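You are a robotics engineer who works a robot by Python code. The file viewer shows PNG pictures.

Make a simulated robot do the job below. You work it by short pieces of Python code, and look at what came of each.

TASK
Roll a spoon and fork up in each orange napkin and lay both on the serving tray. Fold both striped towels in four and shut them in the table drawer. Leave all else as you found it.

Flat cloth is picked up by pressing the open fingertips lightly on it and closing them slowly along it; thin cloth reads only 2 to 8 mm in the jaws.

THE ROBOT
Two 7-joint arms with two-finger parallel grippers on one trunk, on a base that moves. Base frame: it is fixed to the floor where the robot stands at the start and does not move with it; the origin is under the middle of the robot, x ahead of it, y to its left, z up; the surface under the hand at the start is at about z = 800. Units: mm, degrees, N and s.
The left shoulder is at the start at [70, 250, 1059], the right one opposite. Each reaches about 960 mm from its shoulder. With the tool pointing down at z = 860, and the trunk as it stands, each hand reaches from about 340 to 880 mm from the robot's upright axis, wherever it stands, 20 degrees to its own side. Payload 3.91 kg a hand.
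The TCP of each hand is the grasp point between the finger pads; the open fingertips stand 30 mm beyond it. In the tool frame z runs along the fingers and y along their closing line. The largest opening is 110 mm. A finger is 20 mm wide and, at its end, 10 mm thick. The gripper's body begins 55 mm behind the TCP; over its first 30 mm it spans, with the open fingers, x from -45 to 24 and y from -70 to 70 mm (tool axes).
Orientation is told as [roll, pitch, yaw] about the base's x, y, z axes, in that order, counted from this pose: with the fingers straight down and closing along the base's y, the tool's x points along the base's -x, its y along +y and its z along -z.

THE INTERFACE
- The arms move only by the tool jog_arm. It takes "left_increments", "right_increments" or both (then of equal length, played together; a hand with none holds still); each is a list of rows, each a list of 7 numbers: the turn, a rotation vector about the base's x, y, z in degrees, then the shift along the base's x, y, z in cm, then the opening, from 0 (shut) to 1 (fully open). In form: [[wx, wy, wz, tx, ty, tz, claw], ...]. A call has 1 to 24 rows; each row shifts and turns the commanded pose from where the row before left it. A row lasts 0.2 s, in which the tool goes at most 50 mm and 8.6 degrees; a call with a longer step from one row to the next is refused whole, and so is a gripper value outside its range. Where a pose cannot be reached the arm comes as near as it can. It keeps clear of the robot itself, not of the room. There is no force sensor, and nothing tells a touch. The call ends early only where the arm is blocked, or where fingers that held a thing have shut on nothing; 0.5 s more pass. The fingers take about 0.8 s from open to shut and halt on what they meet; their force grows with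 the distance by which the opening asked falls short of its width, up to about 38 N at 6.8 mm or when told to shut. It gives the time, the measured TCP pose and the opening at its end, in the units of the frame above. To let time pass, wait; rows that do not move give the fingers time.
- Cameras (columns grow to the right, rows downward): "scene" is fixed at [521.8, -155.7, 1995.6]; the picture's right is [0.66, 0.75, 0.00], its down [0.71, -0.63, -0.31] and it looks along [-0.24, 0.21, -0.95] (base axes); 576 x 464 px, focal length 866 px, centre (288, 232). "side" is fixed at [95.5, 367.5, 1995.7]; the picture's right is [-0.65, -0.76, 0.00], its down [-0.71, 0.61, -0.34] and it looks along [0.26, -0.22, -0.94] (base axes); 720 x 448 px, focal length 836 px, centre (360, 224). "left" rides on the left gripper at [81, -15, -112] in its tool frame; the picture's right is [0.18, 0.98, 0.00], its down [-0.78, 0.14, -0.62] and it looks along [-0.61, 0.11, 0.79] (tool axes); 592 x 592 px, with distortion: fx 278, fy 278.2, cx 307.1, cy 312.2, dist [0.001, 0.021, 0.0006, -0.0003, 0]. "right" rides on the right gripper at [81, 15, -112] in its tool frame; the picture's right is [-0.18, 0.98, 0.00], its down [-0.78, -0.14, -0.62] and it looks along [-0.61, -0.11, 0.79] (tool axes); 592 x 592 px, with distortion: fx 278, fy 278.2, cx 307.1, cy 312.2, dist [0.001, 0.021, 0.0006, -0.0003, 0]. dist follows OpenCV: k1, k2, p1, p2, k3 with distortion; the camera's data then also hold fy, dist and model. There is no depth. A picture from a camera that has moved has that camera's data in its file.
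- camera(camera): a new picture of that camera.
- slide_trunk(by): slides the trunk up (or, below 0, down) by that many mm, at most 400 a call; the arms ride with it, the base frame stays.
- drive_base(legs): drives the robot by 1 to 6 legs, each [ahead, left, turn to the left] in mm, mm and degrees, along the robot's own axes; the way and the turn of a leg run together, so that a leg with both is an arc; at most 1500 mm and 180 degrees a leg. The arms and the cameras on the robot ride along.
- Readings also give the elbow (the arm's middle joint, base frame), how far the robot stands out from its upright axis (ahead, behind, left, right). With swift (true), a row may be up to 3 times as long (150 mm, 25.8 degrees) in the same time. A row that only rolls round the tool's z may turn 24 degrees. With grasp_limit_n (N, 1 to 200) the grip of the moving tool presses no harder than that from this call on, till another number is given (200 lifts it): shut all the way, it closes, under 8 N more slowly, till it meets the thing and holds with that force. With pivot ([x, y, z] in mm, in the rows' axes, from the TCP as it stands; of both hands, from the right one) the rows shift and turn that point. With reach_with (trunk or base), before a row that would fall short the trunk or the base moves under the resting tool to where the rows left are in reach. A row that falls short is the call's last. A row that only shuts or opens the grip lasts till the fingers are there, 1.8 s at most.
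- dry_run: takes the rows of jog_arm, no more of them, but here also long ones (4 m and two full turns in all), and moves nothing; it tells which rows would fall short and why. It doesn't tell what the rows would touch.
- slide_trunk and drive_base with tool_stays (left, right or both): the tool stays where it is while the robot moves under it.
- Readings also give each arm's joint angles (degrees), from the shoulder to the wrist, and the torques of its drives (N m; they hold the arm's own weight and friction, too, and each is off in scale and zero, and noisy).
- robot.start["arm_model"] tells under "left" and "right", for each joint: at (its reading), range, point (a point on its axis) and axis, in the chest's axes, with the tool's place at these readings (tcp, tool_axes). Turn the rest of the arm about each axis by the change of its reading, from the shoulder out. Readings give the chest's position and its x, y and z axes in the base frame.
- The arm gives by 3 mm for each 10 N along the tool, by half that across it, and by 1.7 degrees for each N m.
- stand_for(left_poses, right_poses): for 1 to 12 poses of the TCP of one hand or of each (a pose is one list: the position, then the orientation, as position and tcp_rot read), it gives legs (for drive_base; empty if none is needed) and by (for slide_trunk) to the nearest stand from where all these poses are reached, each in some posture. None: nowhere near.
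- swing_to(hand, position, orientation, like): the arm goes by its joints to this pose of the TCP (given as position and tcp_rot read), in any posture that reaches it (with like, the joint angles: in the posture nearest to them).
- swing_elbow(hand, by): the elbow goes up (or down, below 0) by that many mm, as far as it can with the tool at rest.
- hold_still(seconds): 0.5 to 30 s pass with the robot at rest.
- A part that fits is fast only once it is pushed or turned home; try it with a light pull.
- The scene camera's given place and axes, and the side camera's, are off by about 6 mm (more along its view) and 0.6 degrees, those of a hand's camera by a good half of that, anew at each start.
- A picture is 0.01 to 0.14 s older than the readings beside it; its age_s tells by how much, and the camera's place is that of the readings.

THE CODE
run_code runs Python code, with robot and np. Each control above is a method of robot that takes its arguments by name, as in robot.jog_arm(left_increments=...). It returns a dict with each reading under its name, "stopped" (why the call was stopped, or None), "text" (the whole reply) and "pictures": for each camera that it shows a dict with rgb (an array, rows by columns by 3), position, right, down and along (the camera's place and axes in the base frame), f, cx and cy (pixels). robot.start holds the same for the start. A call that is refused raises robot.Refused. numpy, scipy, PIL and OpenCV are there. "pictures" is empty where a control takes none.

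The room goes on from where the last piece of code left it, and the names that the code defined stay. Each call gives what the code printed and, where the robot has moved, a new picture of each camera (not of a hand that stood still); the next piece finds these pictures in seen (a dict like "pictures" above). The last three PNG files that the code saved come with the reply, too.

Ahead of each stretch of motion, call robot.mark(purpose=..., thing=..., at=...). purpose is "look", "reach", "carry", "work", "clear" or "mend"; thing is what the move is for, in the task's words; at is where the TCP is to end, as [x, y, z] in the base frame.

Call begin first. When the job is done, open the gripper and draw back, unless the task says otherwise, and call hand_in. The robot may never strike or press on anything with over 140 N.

Request:
begin()

```text
The code runs in /workdir/runs/start0.
time: 0.0
left_position: [459.7, 427.5, 1023.6]
left_tcp_rot: [0.5, -0.2, 0.0]
left_gripper_width: 110.1
left_joint angles: [142.7, 74.3, -125.2, 114.5, 107.6, -99.4, 37.3]
left_joint torques: [11.79, -14.45, 8.95, -3.29, -0.05, -0.04, -0.02]
left_elbow: [154.0, 631.0, 1150.0]
right_position: [575.7, -4.6, 978.7]
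right_tcp_rot: [-0.2, 0.3, 0.2]
right_gripper_width: 110.1
right_joint angles: [99.5, 17.8, -85.9, 90.7, -80.7, 97.0, -106.3]
right_joint torques: [20.78, 1.88, 14.1, -1.87, -0.14, -0.22, 0.14]
right_elbow: [451.2, -353.1, 1124.1]
trunk travel left (down, up): [-494.0, 446.0]
robot x, y, heading: [-0.2, -0.6, 0.2]
stands out: [630.0, 290.0, 710.0, 420.0]
chest position: [3.7, 1.5, 1058.4]
chest axes: [[1.0, 0.0, -0.0036], [0.0, 1.0, -0.0015], [0.0036, 0.0015, 1.0]]
at 0 s; pictures: scene, right, left, side
```

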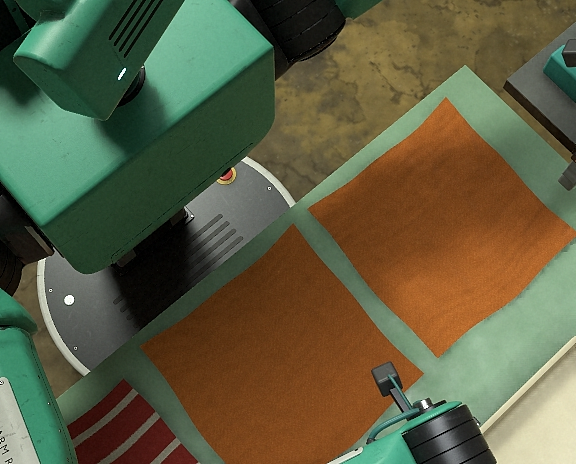

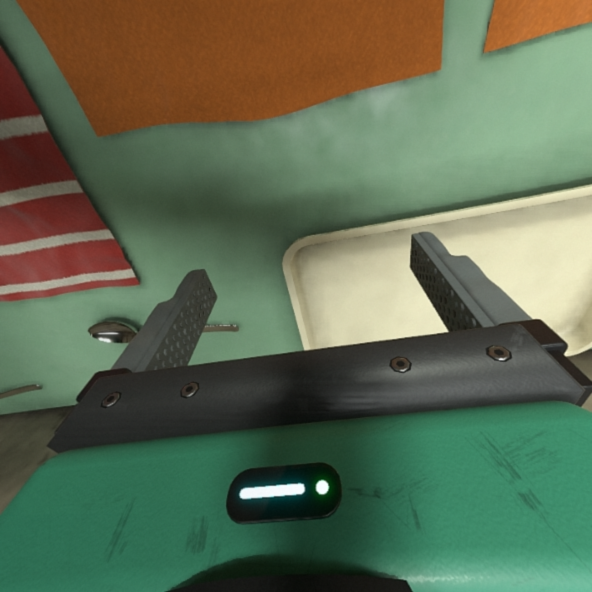

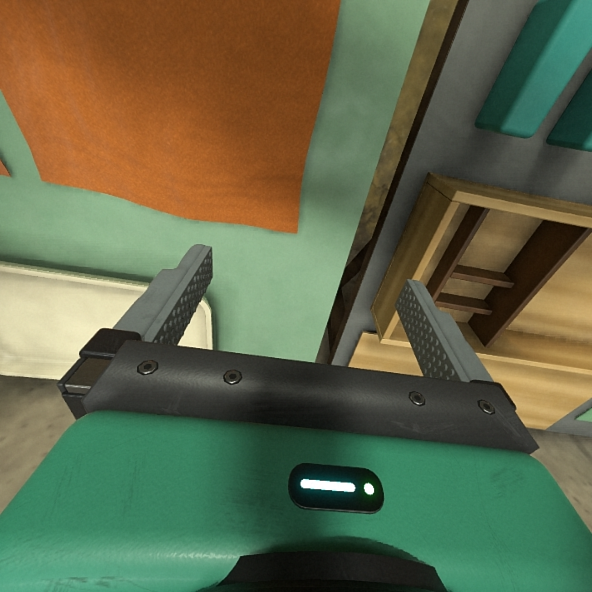

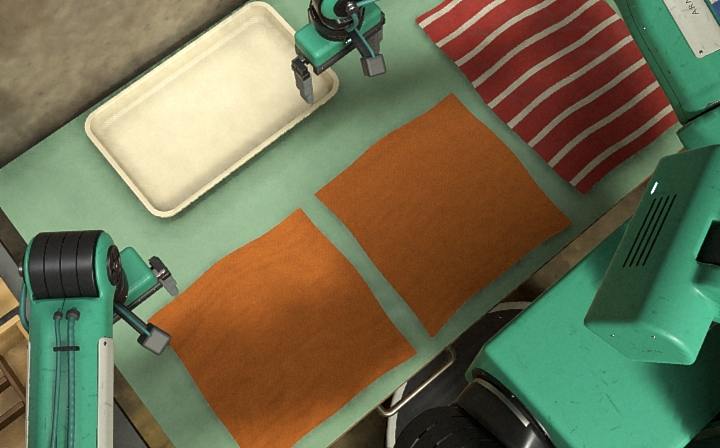

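```python
import numpy as np, cv2, json
from PIL import Image
from scipy.spatial.transform import Rotation as Rot
st=robot.start
print([k for k in st.keys()])
for k,v in st['pictures'].items():
    print(k,{a:(b if a!='rgb' else b.shape) for a,b in v.items()})
print(json.dumps(st['arm_model'],default=str))
def cam(p):
    R=np.array([p['right'],p['down'],p['along']],float)
    K=np.array([[p['f'],0,p['cx']],[0,p.get('fy',p['f']),p['cy']],[0,0,1.]])
    d=np.array(p.get('dist',[0,0,0,0,0]),float)
    return np.array(p['position'],float),R,K,d
def proj(p,X):
    C,R,K,d=cam(p)
    X=np.asarray(X,float).reshape(-1,3)
    Y=(X-C)@R.T
    x=Y[:,0]/Y[:,2];y=Y[:,1]/Y[:,2]
    r2=x*x+y*y
    rad=1+d[0]*r2+d[1]*r2*r2+d[4]*r2**3
    xd=x*rad+2*d[2]*x*y+d[3]*(r2+2*x*x)
    yd=y*rad+d[2]*(r2+2*y*y)+2*d[3]*x*y
    uv=np.stack([K[0,0]*xd+K[0,2],K[1,1]*yd+K[1,2]],1)
    uv[Y[:,2]<=0]=-1000
    return uv
def ray(p,u,v):
    C,R,K,d=cam(p)
    n=cv2.undistortPoints(np.array([[[u,v]]],float),K,d)[0,0]
    r=np.linalg.inv(R)@np.array([n[0],n[1],1.])
    return C,r/np.linalg.norm(r)
def onz(p,u,v,z=800):
    C,r=ray(p,u,v)
    return C+r*(z-C[2])/r[2]
def tri(*obs):
    A=np.zeros((3,3));b=np.zeros(3);rs=[]
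    for p,u,v in obs:
        C,r=ray(p,u,v);M=np.eye(3)-np.outer(r,r);A+=M;b+=M@C;rs.append((C,M))
    X=np.linalg.solve(A,b)
    return X,[round(float(np.linalg.norm(M@(X-C))),1) for C,M in rs]
def topview(p,x0,x1,y0,y1,z=800,s=1.0,grid=50):
    # up = +x, left = +y
    W=int((y1-y0)*s);H=int((x1-x0)*s)
    uu,vv=np.meshgrid(np.arange(W),np.arange(H))
    X=np.stack([x1-vv/s,y1-uu/s,np.full(uu.shape,z)],-1).reshape(-1,3)
    uv=proj(p,X).reshape(H,W,2).astype(np.float32)
    im=cv2.remap(np.ascontiguousarray(p['rgb']),uv[...,0],uv[...,1],cv2.INTER_CUBIC)
    if grid:
        ov=im.copy()
        for x in np.arange(np.ceil(x0/grid)*grid,x1,grid):
            v=int(round((x1-x)*s));cv2.line(ov,(0,v),(W,v),(255,255,255),1)
        for y in np.arange(np.ceil(y0/grid)*grid,y1,grid):
            u=int(round((y1-y)*s));cv2.line(ov,(u,0),(u,H),(255,255,255),1)
        im=cv2.addWeighted(im,0.75,ov,0.25,0)
        for x in np.arange(np.ceil(x0/grid)*grid,x1,grid):
            v=int(round((x1-x)*s));cv2.putText(im,str(int(x)),(2,v-2),0,0.38,(255,255,0),1)
        for y in np.arange(np.ceil(y0/grid)*grid,y1,grid):
            u=int(round((y1-y)*s));cv2.putText(im,str(int(y)),(u+1,H-4),0,0.38,(0,255,255),1)
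    return im
def save(im,name,sc=1):
    if sc!=1: im=cv2.resize(im,None,fx=sc,fy=sc,interpolation=cv2.INTER_CUBIC)
    Image.fromarray(im).save(name)
P0=st['pictures']
save(topview(P0['side'],100,950,-800,700,s=0.9),'a.png')
save(topview(P0['scene'],100,950,-800,700,s=0.9),'b.png')
save(topview(P0['right'],100,950,-800,700,s=0.9),'c.png')
```

```text
['stopped', 'text', 'time', 'left_position', 'left_tcp_rot', 'left_gripper_width', 'left_joint angles', 'left_joint torques', 'left_elbow', 'right_position', 'right_tcp_rot', 'right_gripper_width', 'right_joint angles', 'right_joint torques', 'right_elbow', 'trunk travel left (down, up)', 'robot x, y, heading', 'stands out', 'chest position', 'chest axes', 'pictures', 'arm_model']
scene {'position': array([ 521.8, -155.7, 1995.6]), 'right': array([0.6625, 0.749 , 0.    ]), 'down': array([ 0.7112, -0.629 , -0.314 ]), 'along': array([-0.2352,  0.208 , -0.9494]), 'f': 865.8, 'cx': 288.0, 'cy': 232.0, 'age_s': 0.119, 'rgb': (464, 576, 3)}
right {'position': array([ 495.2,   10.2, 1092.1]), 'right': array([ 0.1751,  0.9845, -0.004 ]), 'down': array([ 0.7794, -0.1361,  0.6116]), 'along': array([ 0.6016, -0.1102, -0.7911]), 'f': 278.0, 'cx': 307.1, 'cy': 312.2, 'fy': 278.2, 'dist': array([ 0.001 ,  0.021 ,  0.0006, -0.0003,  0.    ]), 'model': 'radial', 'age_s': 0.022, 'rgb': (592, 592, 3)}
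left {'position': array([ 377.6,  412. , 1135.7]), 'right': array([-0.178 ,  0.984 ,  0.0083]), 'down': array([0.7738, 0.1348, 0.6189]), 'along': array([ 0.6079,  0.1166, -0.7854]), 'f': 278.0, 'cx': 307.1, 'cy': 312.2, 'fy': 278.2, 'dist': array([ 0.001 ,  0.021 ,  0.0006, -0.0003,  0.    ]), 'model': 'radial', 'age_s': 0.031, 'rgb': (592, 592, 3)}
side {'position': array([  95.5,  367.5, 1995.7]), 'right': array([-0.6504, -0.7596,  0.    ]), 'down': array([-0.7145,  0.6117, -0.3396]), 'along': array([ 0.258 , -0.2209, -0.9406]), 'f': 836.0, 'cx': 360.0, 'cy': 224.0, 'age_s': 0.083, 'rgb': (448, 720, 3)}
{"left": {"at": [142.67, 74.34, -125.19, 114.51, 107.6, -99.38, 37.33], "range": [[-66.0, 170.0], [-23.0, 147.0], [-147.0, 147.0], [2.0, 144.0], [-164.0, 164.0], [-115.0, 115.0], [-172.0, 172.0]], "point": [[66.2, 172.8, 0.8], [66.2, 248.4, 0.9], [85.8, 363.9, 26.9], [150.1, 629.0, 93.2], [253.4, 573.6, 118.9], [450.4, 422.5, 160.2], [450.9, 423.2, 105.2]], "axis": [[0.0, -1.0, -0.0015], [-0.7973, -0.0009, 0.6036], [-0.1629, -0.9626, -0.2166], [0.3166, 0.157, -0.9355], [-0.7826, 0.6004, -0.1642], [-0.6066, -0.7949, -0.0155], [-0.0103, -0.0116, 0.9999]], "slides": [false, false, false, false, false, false, false], "tcp": [452.3, 424.7, -29.8], "tool_axes": [[-0.9999, 0.0003, -0.0103], [0.0002, 0.9999, 0.0116], [0.0103, 0.0116, -0.9999]]}, "right": {"at": [99.52, 17.75, -85.9, 90.74, -80.73, 96.96, -106.3], "range": [[-66.0, 170.0], [-23.0, 147.0], [-147.0, 147.0], [2.0, 144.0], [-164.0, 164.0], [-115.0, 115.0], [-172.0, 172.0]], "point": [[66.2, -176.0, 0.3], [66.2, -251.6, 0.2], [178.9, -288.2, 19.4], [447.4, -354.6, 66.8], [498.9, -247.6, 84.4], [568.2, -7.7, 114.9], [568.3, -7.7, 59.9]], "axis": [[0.0, -1.0, -0.0015], [0.1689, 0.0015, -0.9856], [0.9387, -0.3051, 0.1604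], [-0.19, -0.0696, 0.9793], [0.2755, 0.9536, 0.1213], [-0.9606, 0.2778, -0.0021], [0.002, -0.0006, -1.0]], "slides": [false, false, false, false, false, false, false], "tcp": [568.6, -7.8, -75.1], "tool_axes": [[-1.0, -0.0029, -0.002], [-0.0029, 1.0, -0.0006], [0.002, -0.0006, -1.0]]}}
at 0 s; pictures: a.png, b.png, c.png
```

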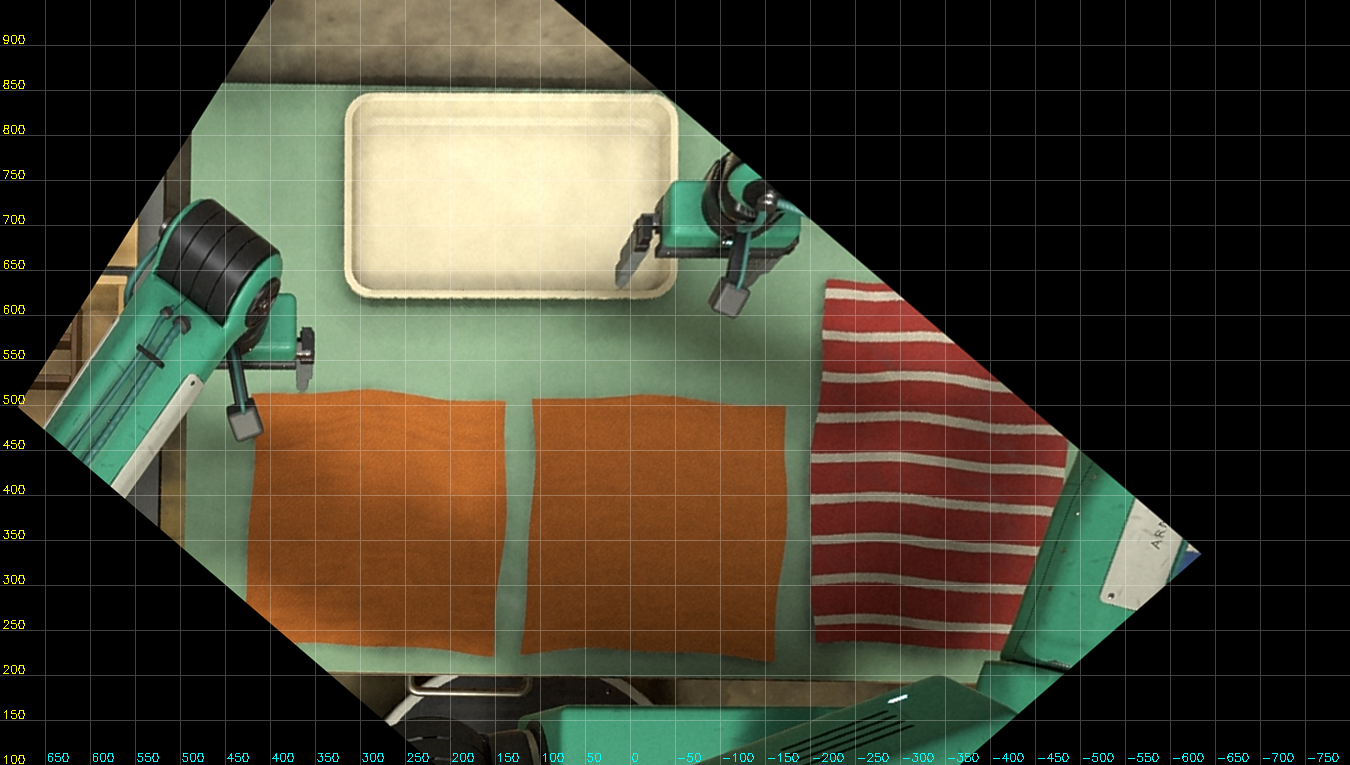

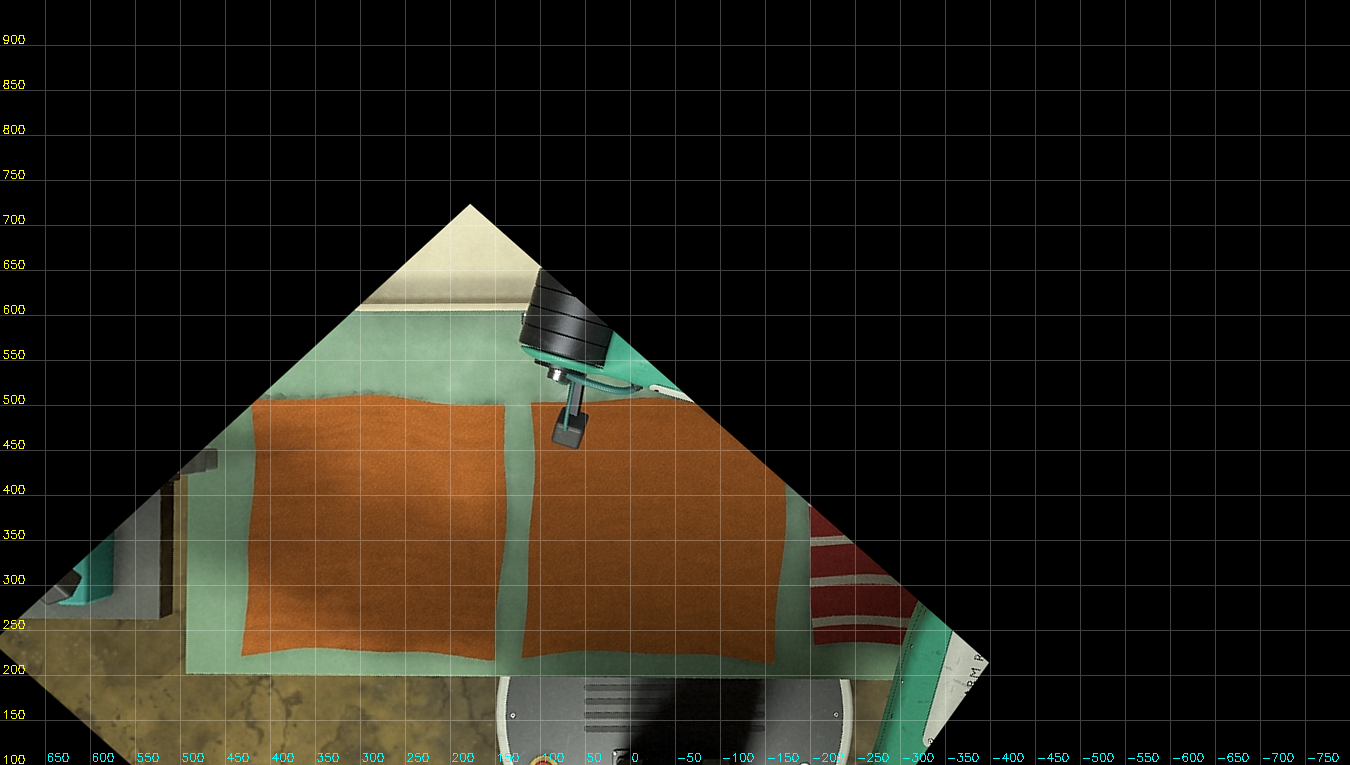

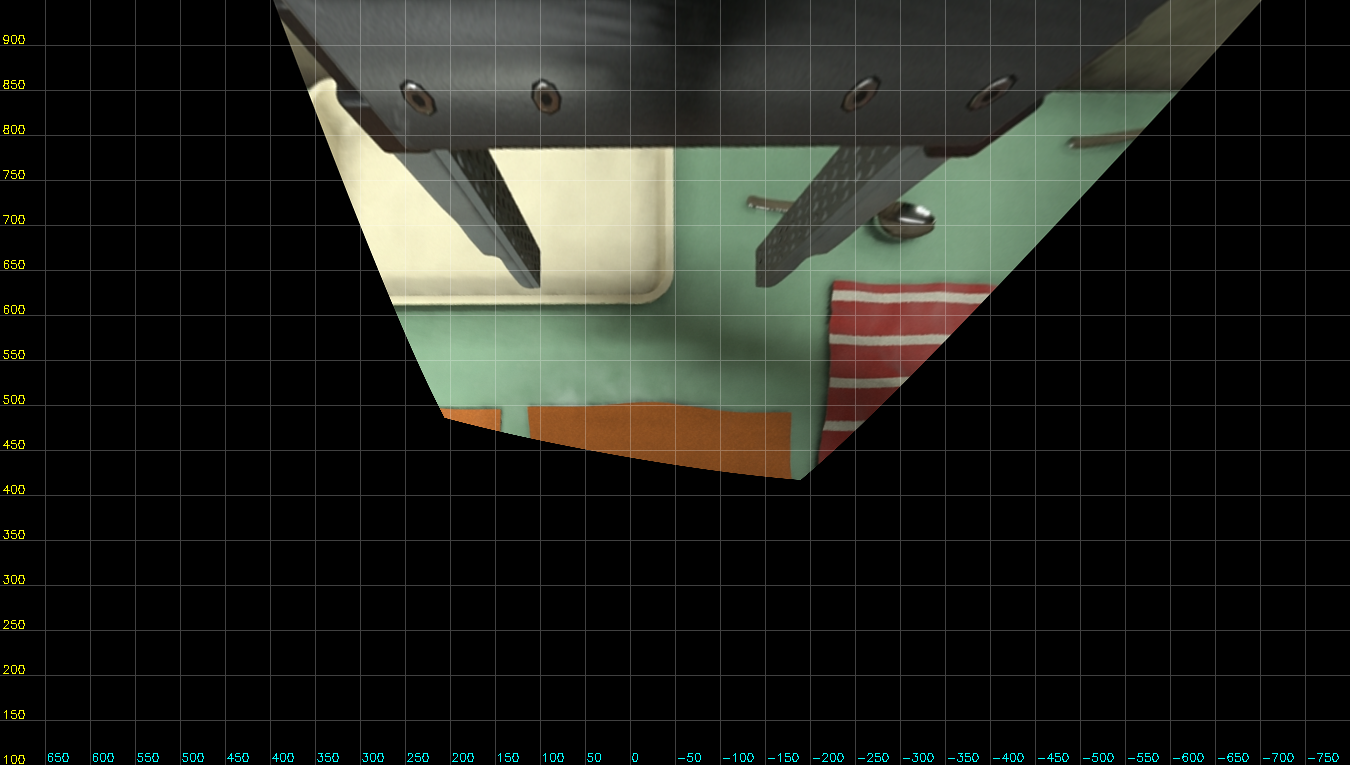

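```python
save(P0['right']['rgb'][0:460,:],'a.png',2.4)
save(P0['left']['rgb'][0:460,:],'b.png',2.4)
save(P0['side']['rgb'],'c.png',2)
```

```text
at 0 s; pictures: a.png, b.png, c.png
```

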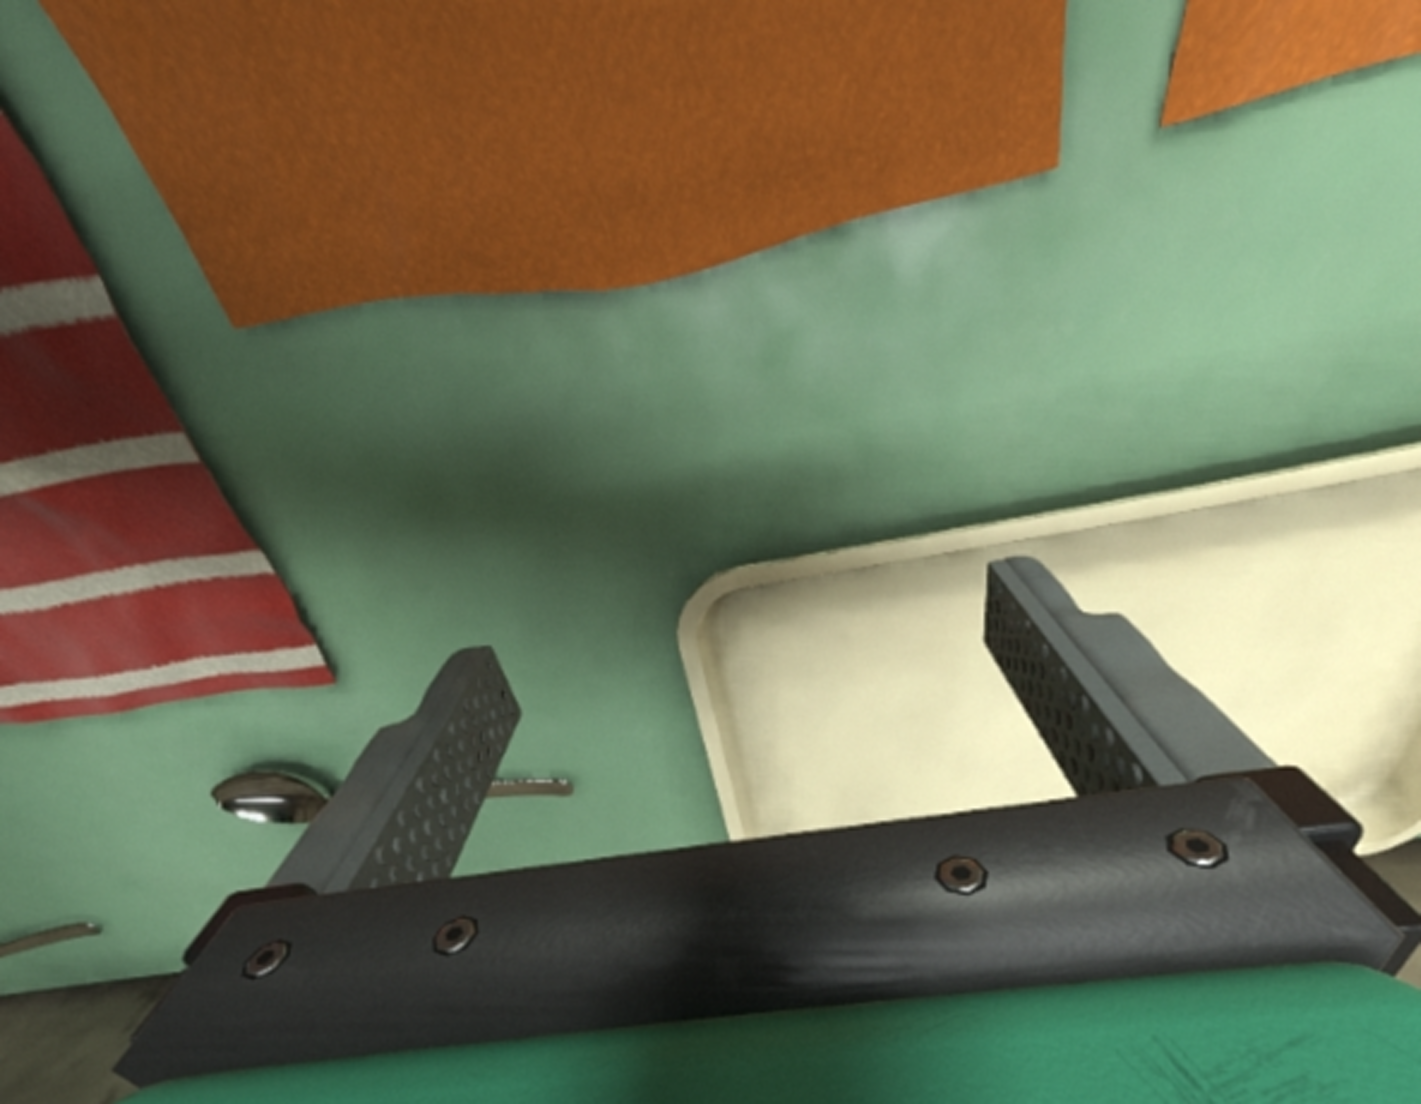

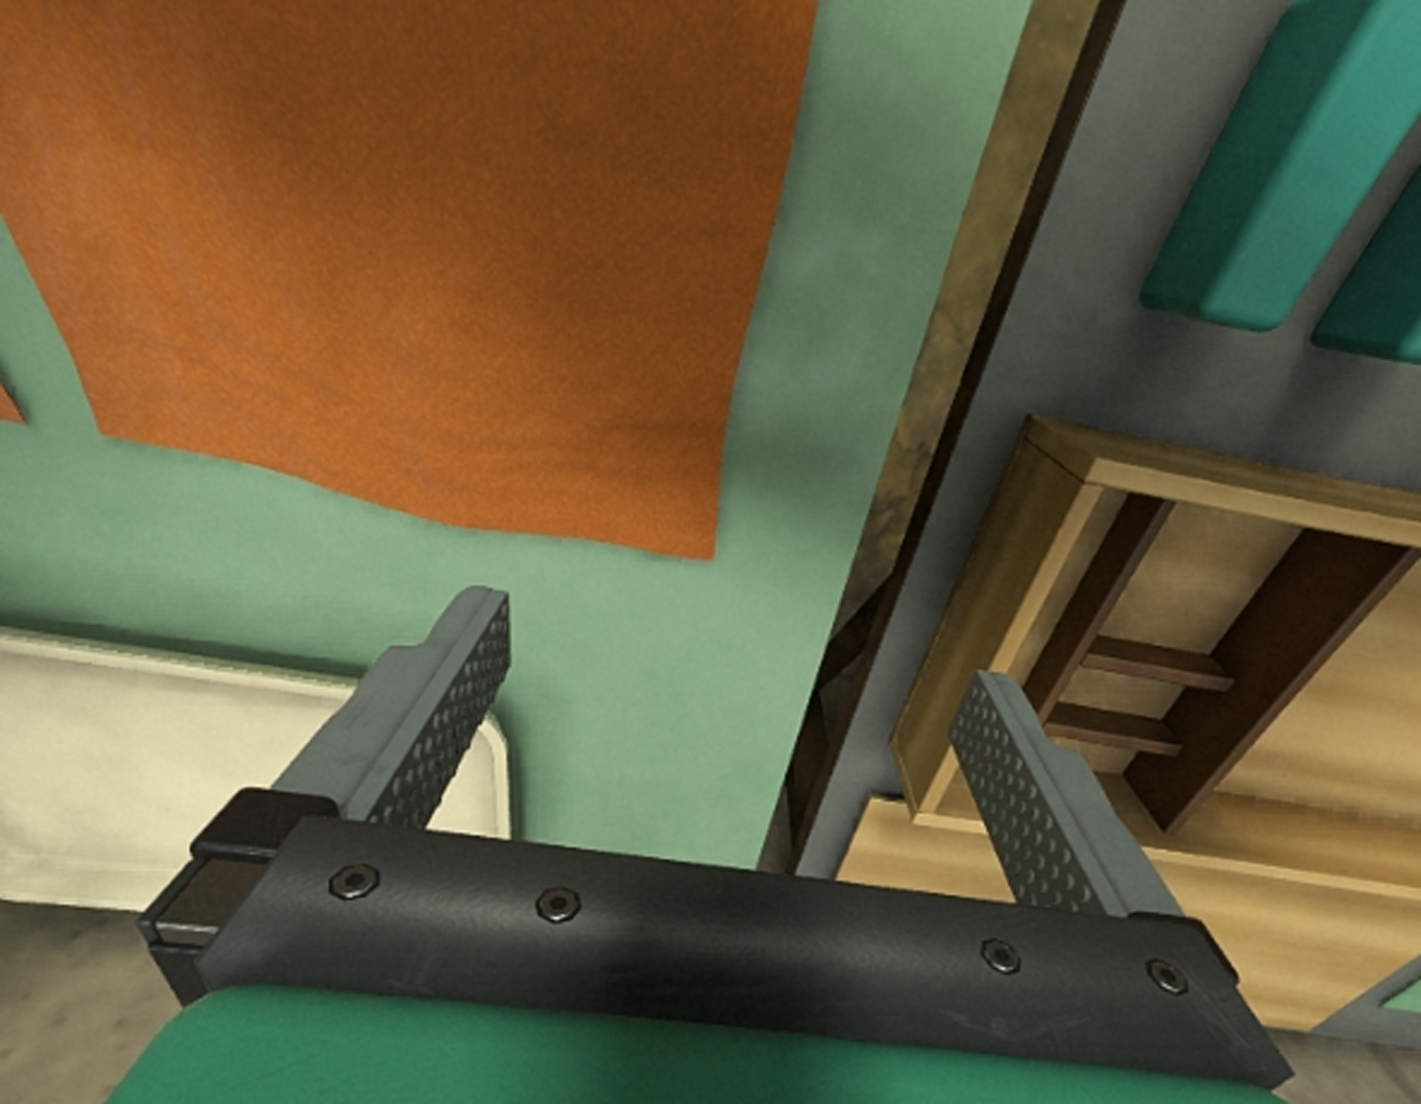

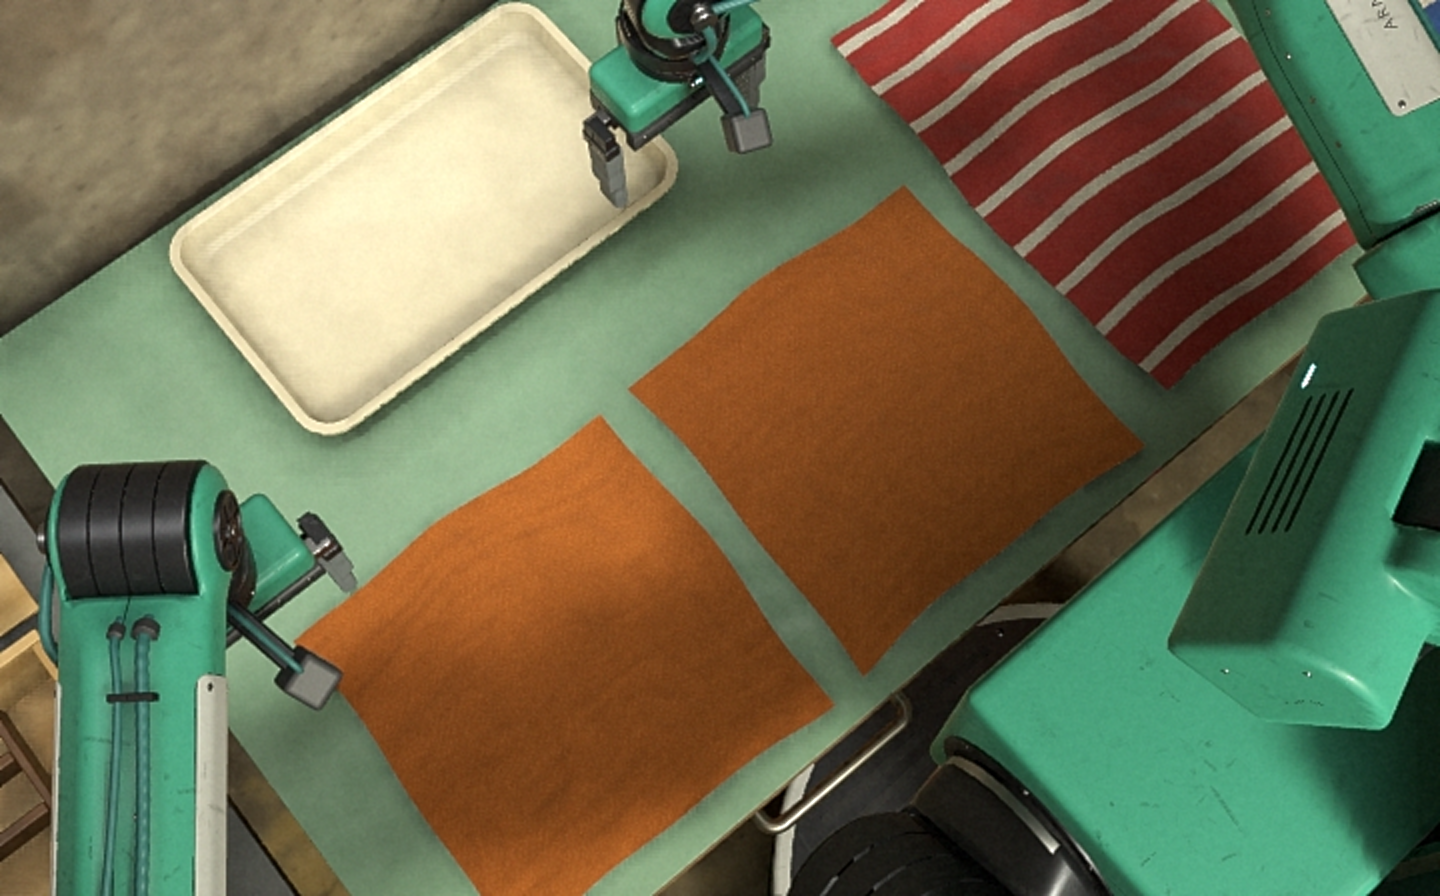

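```python
AM=st['arm_model']
R0=np.diag([-1.,1,-1])
def Rt(rpy): return Rot.from_euler('xyz',rpy,degrees=True).as_matrix()@R0
def rpy_of(R): return Rot.from_matrix(R@R0.T).as_euler('xyz',degrees=True)
def fk(side,q):
    m=AM[side];R=np.eye(3);t=np.zeros(3);pts=[];axs=[]
    for i in range(7):
        p=np.array(m['point'][i]);a=np.array(m['axis'][i]);a=a/np.linalg.norm(a)
        pts.append(R@p+t);axs.append(R@a)
        Ri=Rot.from_rotvec(a*np.radians(q[i]-m['at'][i])).as_matrix()
        t=R@(p-Ri@p)+t;R=R@Ri
    return R@np.array(m['tcp'])+t,R@np.array(m['tool_axes']).T,np.array(pts),np.array(axs)
def ik(side,p,R,q0,chest,n=60,wmid=0.02):
    m=AM[side];lo,hi=np.array(m['range']).T;q=np.array(q0,float);mid=(lo+hi)/2;half=(hi-lo)/2
    p=np.array(p,float)-chest
    for k in range(n):
        x,Rc,pts,axs=fk(side,q)
        e=np.r_[(p-x)/300,Rot.from_matrix(R@Rc.T).as_rotvec()]
        J=np.r_[np.cross(axs,x-pts).T/300,axs.T]
        Jp=J.T@np.linalg.inv(J@J.T+1e-3*np.eye(6))
        u=(q-mid)/half
        g=-wmid*np.sign(u)*np.abs(u)**5*5
        dq=Jp@e+(np.eye(7)-Jp@J)@g*(k<n-8)
        s=np.abs(dq).max()
        if s>0.3:dq*=0.3/s
        q=np.clip(q+np.degrees(dq),lo+1,hi-1)
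    x,Rc,pts,axs=fk(side,q)
    return q,np.linalg.norm(p-x),np.degrees(np.linalg.norm(Rot.from_matrix(R@Rc.T).as_rotvec())),pts+chest
ch=np.array(st['chest position'])
for yaw in (90,-90,0):
    for p in ([715,-230,900],[715,-230,830],[795,-560,830],[450,-27,835],[450,285,835]):
        q,ep,er,pts=ik('right',p,Rt([0,0,yaw]),st['right_joint angles'],ch)
        print(yaw,p,q.round(0),round(ep,1),round(er,1),pts[3].round(0))
S,C_,Rr,Ll=P0['side'],P0['scene'],P0['right'],P0['left']
print('Anr',tri((S,416.5,353),(C_,308,209)))
print('Afr',tri((S,301,207.5),(C_,439,357),(Rr,484,52.5),(Ll,41.5,180.5)))
print('Bfl',tri((S,314.5,194.5),(C_,424,373),(Rr,441,69.5),(Ll,10,175.5)))
print('Bnl',tri((S,432,337),(C_,295,224)))
print('Bnr',tri((S,571,223),(C_,141,346)))
print('Bfr',tri((S,452.5,93),(Rr,98,136.5)))
print('Afl',tri((S,148,320),(Ll,297.5,232.5)))
print('hand only',tri((Rr,484,52.5),(Ll,41.5,180.5)),tri((Rr,441,69.5),(Ll,10,175.5)))
```

```text
90 [715, -230, 900] [  92.   33.  -89.   72.  -89.   93. -171.] 0.3 59.5 [ 417. -450. 1071.]
90 [715, -230, 830] [  88.   33.  -94.   72.  -90.   85. -171.] 0.3 59.5 [ 417. -449. 1049.]
90 [795, -560, 830] [  87.   28.  -89.   10.  -89.   86. -171.] 16.7 117.1 [ 431. -422. 1039.]
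90 [450, -27, 835] [  95.   24. -101.  116.  -90.   80. -171.] 0.0 6.9 [ 443. -392. 1087.]
90 [450, 285, 835] [  89.  -22.  -95.   69.  -89.   85. -171.] 0.0 8.3 [ 434.  -84. 1054.]
-90 [715, -230, 900] [ 97.  32. -99.  72. -83.  88. -51.] 0.0 0.0 [ 415. -448. 1102.]
-90 [715, -230, 830] [ 90.  32. -97.  72. -87.  84. -51.] 0.0 0.0 [ 418. -448. 1060.]
-90 [795, -560, 830] [  87.   33.  -92.   20.  -88.   86. -103.] 22.5 0.6 [ 416. -450. 1041.]
-90 [450, -27, 835] [  95.   24. -101.  116.  -89.   80.    2.] 0.0 0.0 [ 443. -392. 1090.]
-90 [450, 285, 835] [ 92. -22. -97.  69. -86.  83.   1.] 0.0 0.0 [ 434.  -83. 1068.]
0 [715, -230, 900] [  96.   33.  -97.   72.  -84.   89. -141.] 0.0 0.0 [ 416. -448. 1096.]
0 [715, -230, 830] [  90.   33.  -96.   72.  -88.   84. -141.] 0.0 0.0 [ 418. -448. 1057.]
0 [795, -560, 830] [  87.   32.  -90.   20.  -90.   86. -171.] 24.9 20.8 [ 419. -445. 1039.]
0 [450, -27, 835] [  95.   24. -101.  116.  -90.   80.  -88.] 0.0 0.0 [ 443. -392. 1087.]
0 [450, 285, 835] [ 91. -22. -97.  69. -86.  83. -89.] 0.0 0.0 [ 434.  -83. 1066.]
Anr (array([219.45263828, 152.58130864, 800.06769892]), [1.3, 1.3])
Afr (array([501.15414898, 142.26317671, 803.31689804]), [3.7, 0.9, 5.4, 6.1])
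Bfl (array([503.83343584, 112.41965724, 801.76005663]), [3.6, 1.7, 5.3, 5.6])
Bnl (array([223.33371702, 121.36580976, 801.90395889]), [0.4, 0.4])
Bnr (array([ 215.64102356, -157.94469186,  800.89428601]), [0.2, 0.2])
Bfr (array([ 492.10527551, -166.20127135,  816.48235159]), [1.1, 1.1])
Afl (array([493.13126926, 420.74263884, 852.44376124]), [4.2, 4.2])
hand only (array([500.72838236, 145.31770913, 802.97648917]), [5.1, 5.1]) (array([503.22514561, 115.80987691, 801.66209124]), [4.6, 4.6])
at 0 s; pictures: none, as the robot has not moved
```

```python
from scipy.spatial.transform import Slerp
last=st
CMD={s:dict(p=np.array(st[s+'_position'],float),R=Rt(st[s+'_tcp_rot']),g=1.0) for s in ('left','right')}
def sync(s,r=None):
    r=r or last
    CMD[s]['p']=np.array(r[s+'_position'],float);CMD[s]['R']=Rt(r[s+'_tcp_rot'])
def asR(o):
    o=np.asarray(o,float)
    return o if o.shape==(3,3) else Rt(o)
def seg(a,p,o,g,n,ease=True):
    # poses from a=(p,R,g) to the goal in n rows; g in mm
    p0,Ra,g0=a
    p=p0 if p is None else np.array(p,float);Rb=Ra if o is None else asR(o);g=g0 if g is None else g/110.
    rv=Rot.from_matrix(Rb@Ra.T).as_rotvec();out=[]
    for i in range(1,n+1):
        t=i/n
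        if ease: t=0.5*t+0.5*(t*t*(3-2*t))
        out.append((p0+(p-p0)*t,Rot.from_rotvec(rv*t).as_matrix()@Ra,g0+(g-g0)*t))
    return out
def cur(s): return (CMD[s]['p'].copy(),CMD[s]['R'].copy(),CMD[s]['g'])
def path(s,*wps,smooth=0,start=None):
    a=start or cur(s);out=[]
    for w in wps:
        out+=seg(out[-1] if out else a,*w)
    for k in range(smooth):
        P=np.array([a[0]]+[o[0] for o in out]);Q=P.copy();Q[1:-1]=0.25*P[:-2]+0.5*P[1:-1]+0.25*P[2:]
        out=[(Q[i+1],o[1],o[2]) for i,o in enumerate(out)]
    return out
def rows(s,poses,start=None):
    p,R,g=start or cur(s);rs=[]
    for (p1,R1,g1) in poses:
        rs.append([float(v) for v in np.r_[np.degrees(Rot.from_matrix(R1@R.T).as_rotvec()),(p1-p)/10,np.clip(g1,0,1)]]);p,R=p1,R1
    return rs
def report(r,sides=('left','right')):
    print('t',r['time'],'stopped',r['stopped'],'base',r['robot x, y, heading'],'chest z',r['chest position'][2])
    for s in sides:
        print(' ',s,np.round(r[s+'_position'],1),np.round(r[s+'_tcp_rot'],1),'w',r[s+'_gripper_width'],'err',np.round(np.array(r[s+'_position'])-CMD[s]['p'],1),'q',np.round(r[s+'_joint angles']))
def go(L=None,R=None,quiet=False,**kw):
    global last
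    PP={s:v for s,v in (('left',L),('right',R)) if v}
    n=max(len(v) for v in PP.values())
    for s in PP: PP[s]=PP[s]+[PP[s][-1]]*(n-len(PP[s]))
    for s in PP:
        rr=np.array(rows(s,PP[s]))
        assert np.linalg.norm(rr[:,3:6],axis=1).max()<=5.0,('step',s,np.linalg.norm(rr[:,3:6],axis=1).round(1))
        assert np.linalg.norm(rr[:,:3],axis=1).max()<=8.6,('turn',s,np.linalg.norm(rr[:,:3],axis=1).round(1))
    k=int(np.ceil(n/24));m=int(np.ceil(n/k))
    for i in range(0,n,m):
        args={s+'_increments':rows(s,PP[s][i:i+m]) for s in PP}
        r=robot.jog_arm(**args,**kw);last=r
        for s in PP:
            e=PP[s][i:i+m][-1];CMD[s].update(p=e[0].copy(),R=e[1].copy(),g=e[2])
        if r['stopped']:
            print('STOPPED',r['text'][:700])
            for s in PP: sync(s)
            break
    if not quiet: report(r,tuple(PP))
    return r
def dry(L=None,R=None):
    args={}
    for s,v in (('left',L),('right',R)):
        if v: args[s+'_increments']=rows(s,v)
    r=robot.dry_run(**args);print(r['text'][:900]);return r
def pic(c): return robot.camera(camera=c)['pictures'][c]
pp=path('right',([680,-160,985],[0,0,-38],80,7))
dry(R=pp)
robot.mark(purpose='reach',thing='spoon',at=[680,-160,985])
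r=go(R=pp)
print(r['text'])
```

```text
every row is in reach
t 2.8 stopped None base [-0.2, -0.6, 0.2] chest z 1058.4
  right [ 678.9 -160.8  986.3] [  0.1   0.  -37.8] w 79.5 err [-1.1 -0.8  1.3] q [100.  29. -88.  78. -83.  98. -92.]
time: 2.8
left_position: [460.1, 427.8, 1023.4]
left_tcp_rot: [0.4, -0.1, 0.0]
left_gripper_width: 110.1
left_joint angles: [142.6, 74.4, -125.2, 114.4, 107.6, -99.4, 37.2]
left_joint torques: [12.31, -15.11, 8.19, -2.73, -0.12, -0.01, -0.05]
left_elbow: [154.0, 631.0, 1150.0]
right_position: [678.9, -160.8, 986.3]
right_tcp_rot: [0.1, 0.0, -37.8]
right_gripper_width: 79.5
right_joint angles: [99.7, 29.3, -87.5, 78.4, -83.2, 98.5, -92.4]
right_joint torques: [20.57, 1.74, 13.59, -1.36, -0.09, -0.32, 0.07]
right_elbow: [423.0, -428.0, 1119.9]
right joints allow a turn about the tool's z of: [270.0, -80.0]
trunk travel left (down, up): [-494.0, 446.0]
robot x, y, heading: [-0.2, -0.6, 0.2]
stands out: [740.0, 290.0, 710.0, 500.0]
chest position: [3.8, 1.0, 1058.4]
chest axes: [[1.0, 0.0, -0.0037], [0.0, 1.0, -0.001], [0.0037, 0.001, 1.0]]
at 3 s; pictures: scene, right, side
```

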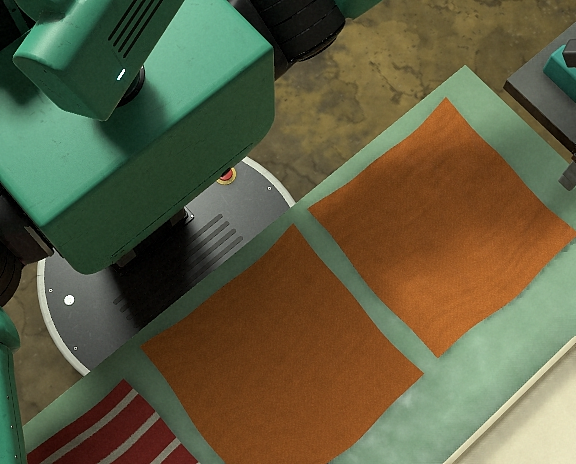

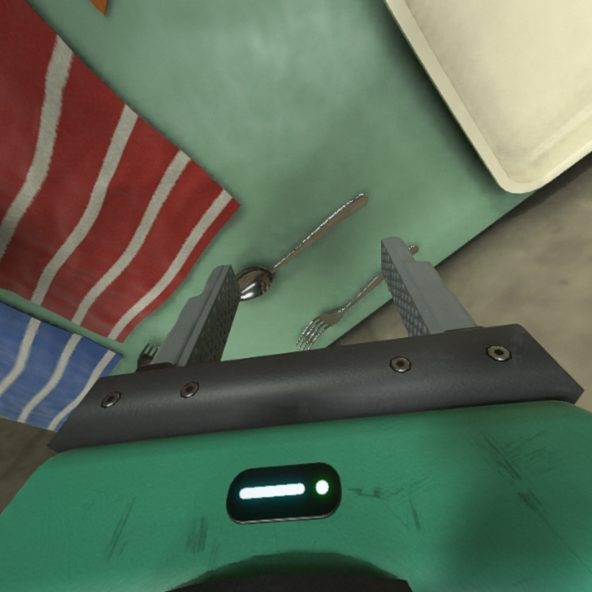

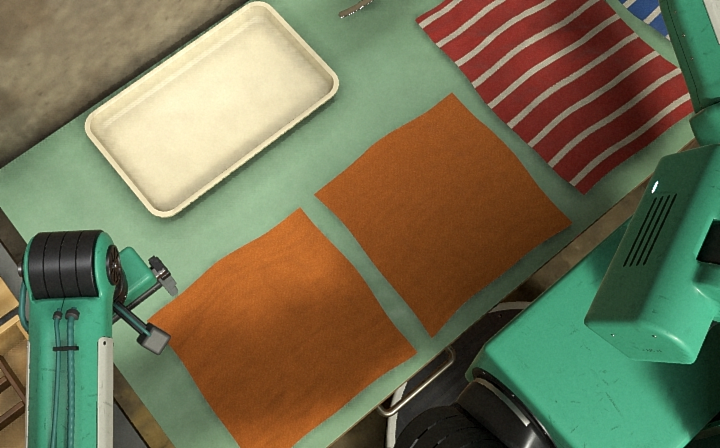

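```python
P1=dict(seen)
save(topview(P1['right'],450,900,-950,0,z=803,s=1.5),'a.png')
save(P1['right']['rgb'][170:400,110:450],'b.png',4)
```

```text
at 3 s; pictures: a.png, b.png
```

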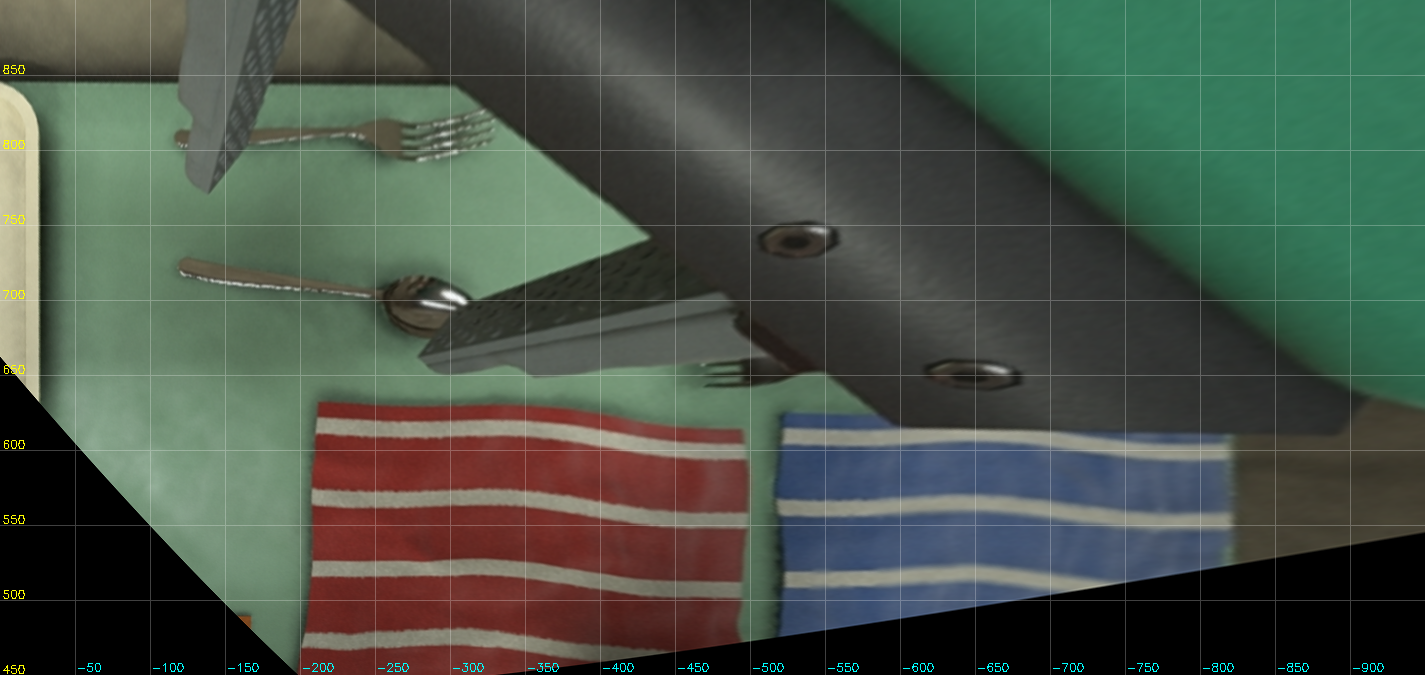

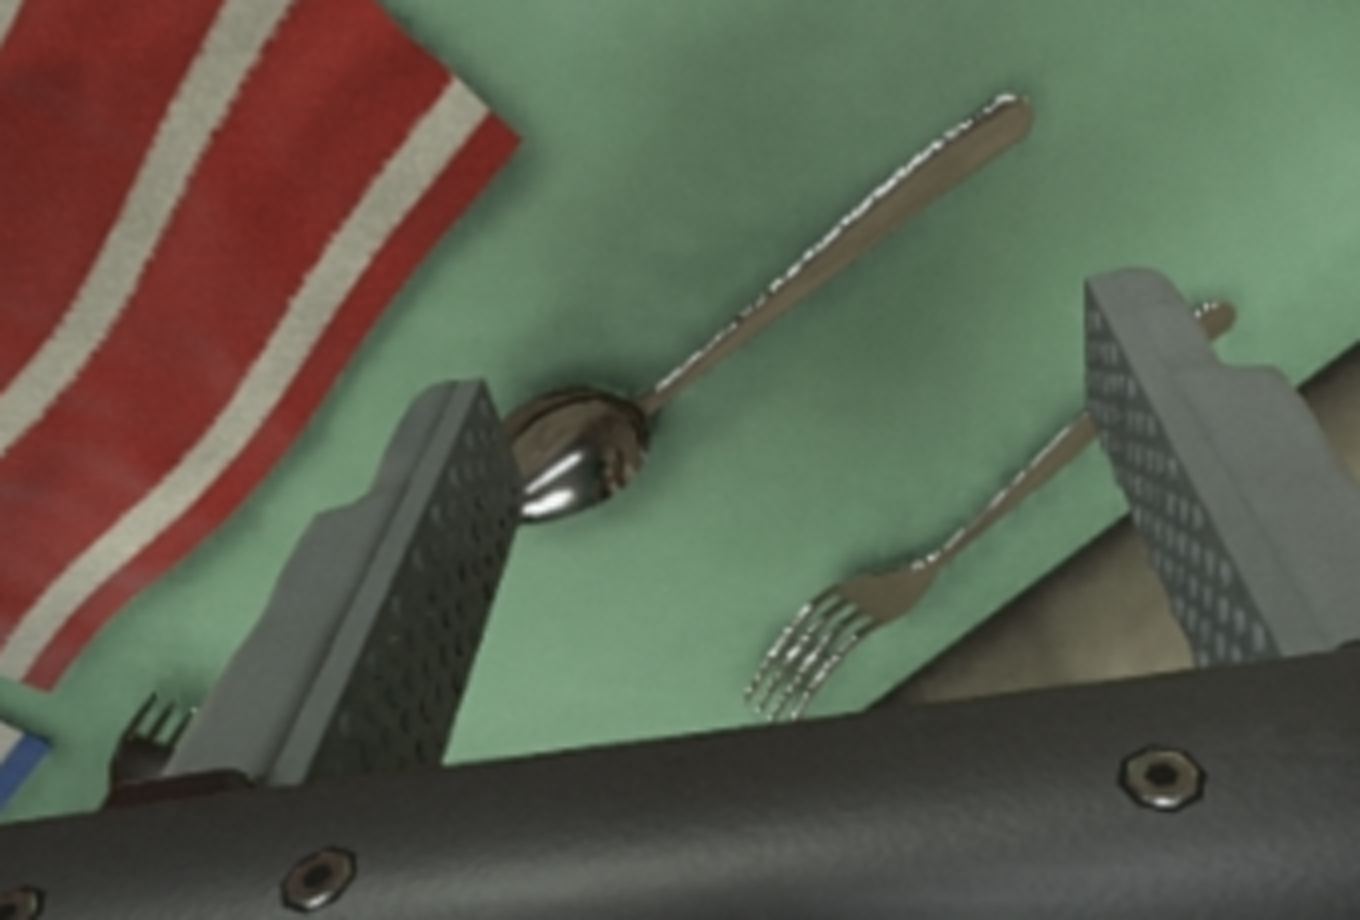

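```python
robot.mark(purpose='reach',thing='spoon',at=[708,-222,875])
r=go(R=path('right',([708,-222,875],[0,0,-98],36,9)))
P2={'right':pic('right')}
save(topview(P2['right'],630,850,-380,-100,z=805,s=4,grid=20),'a.png')
```

```text
t 5.1 stopped None base [-0.2, -0.6, 0.2] chest z 1058.3
  right [ 706.6 -223.1  875.9] [  0.   -0.3 -98.3] w 35.4 err [-1.4 -1.1  0.9] q [ 92.  34. -93.  76. -88.  89. -40.]
at 5 s; pictures: scene, right, side, a.png
```

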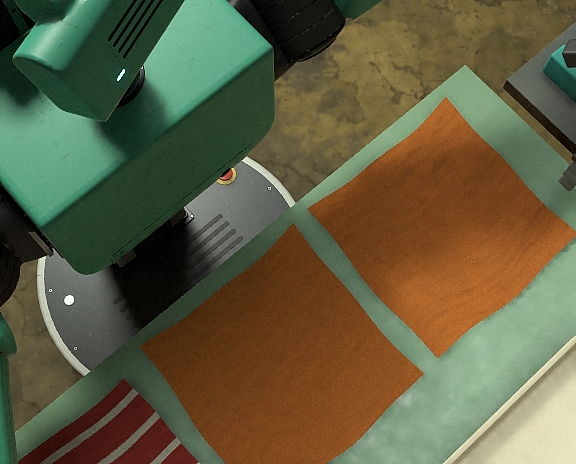

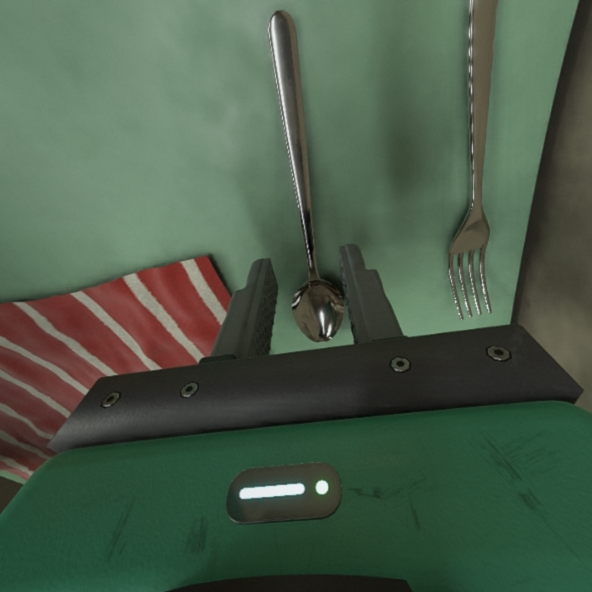

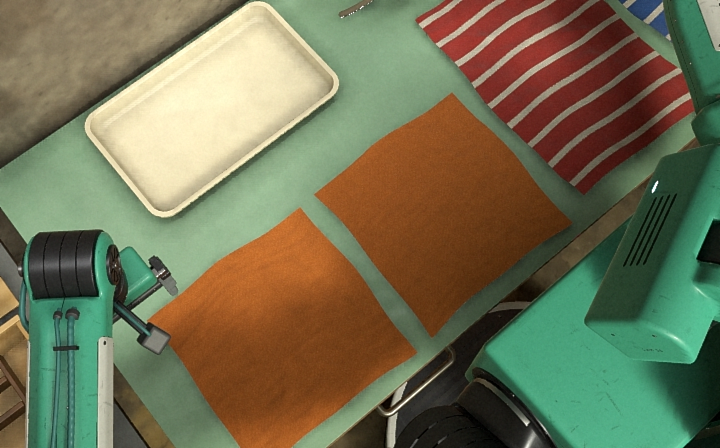

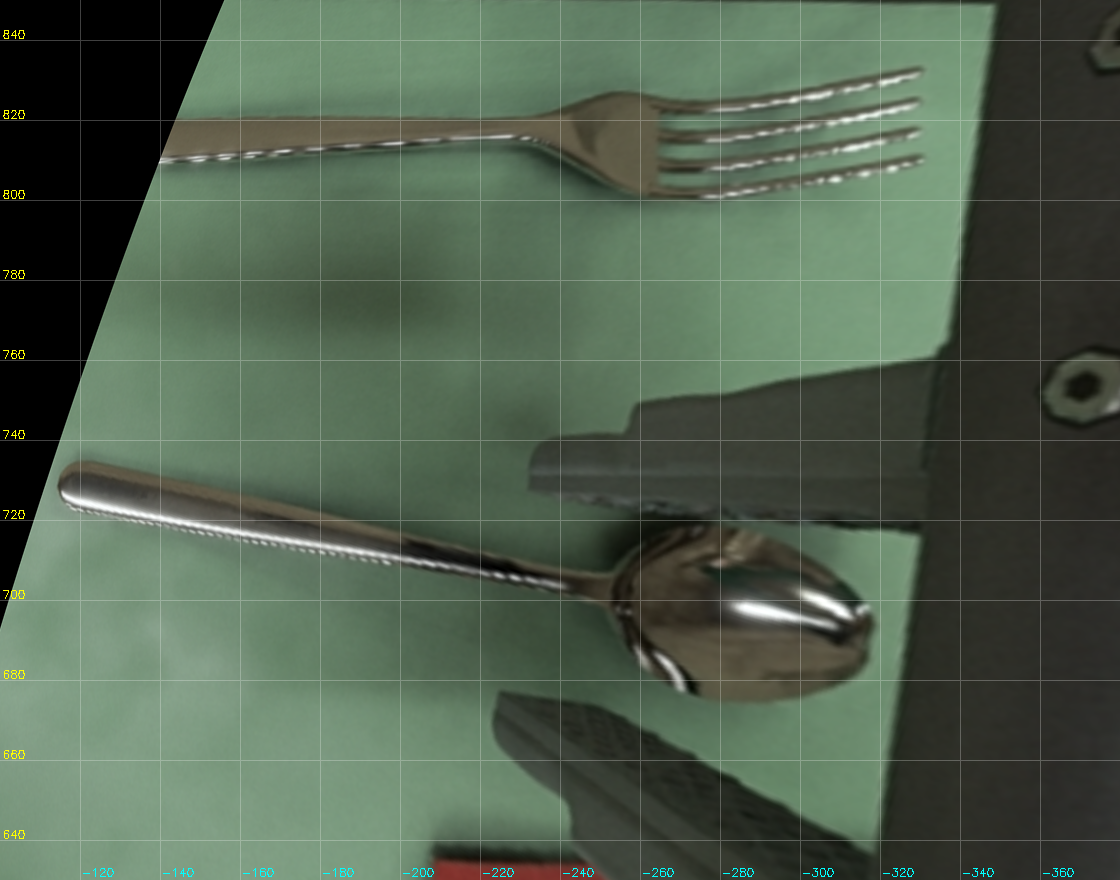

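```python
a,b,c=P0['right'],P1['right'],P2['right']
print('end',tri((b,368,197),(c,280,10),(a,239,327)))
print('neck',tri((b,273,271),(c,314,279)))
print('towel',tri((b,240,205),(c,208,255),(a,139,284)))
print('napkin corner',tri((b,106,16),(a,98,136.5)))
def toolpts(p,r,side,w):
    P=np.array(r[side+'_position']);R=Rt(r[side+'_tcp_rot'])
    return proj(p,[P+R@np.array([x,y,30.]) for y in (-w/2,w/2) for x in (10,-10)])
def overlay(p,uv,box,sc):
    u0,v0,u1,v1=box
    im=cv2.resize(np.ascontiguousarray(p['rgb'][v0:v1,u0:u1]),None,fx=sc,fy=sc,interpolation=cv2.INTER_CUBIC)
    for u,v in uv: cv2.circle(im,(int((u-u0+.5)*sc),int((v-v0+.5)*sc)),3,(255,255,0),-1)
    return im
print(toolpts(a,st,'right',110),toolpts(c,last,'right',35.4),toolpts(P0['left'],st,'left',110))
save(np.vstack([overlay(a,toolpts(a,st,'right',110),(170,215,450,315),5),overlay(c,toolpts(c,last,'right',35.4),(170,215,450,315),5)]),'a.png')
save(overlay(P0['left'],toolpts(P0['left'],st,'left',110),(170,225,450,325),5),'b.png')
```

```text
end (array([ 725.59721925, -119.53555327,  806.03659127]), [1.7, 6.7, 6.8])
neck (array([ 703.61644683, -248.02743866,  811.00713688]), [0.6, 0.6])
towel (array([ 633.87919937, -211.83721818,  808.86264626]), [2.1, 5.3, 6.1])
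napkin corner (array([ 494.22433329, -165.76161587,  815.15176662]), [2.7, 2.7])
[[211.8703938  272.93954982]
 [224.11754961 300.25082776]
 [403.18376398 241.31197722]
 [402.12384182 272.98233909]] [[273.33709575 263.32533322]
 [281.45424519 291.92607873]
 [334.70760104 253.333542  ]
 [338.58744754 283.31515221]] [[210.29565649 242.90632259]
 [211.42933016 274.47930815]
 [401.69826456 274.31668508]
 [389.52911713 301.52864234]]
at 5 s; pictures: a.png, b.png
```

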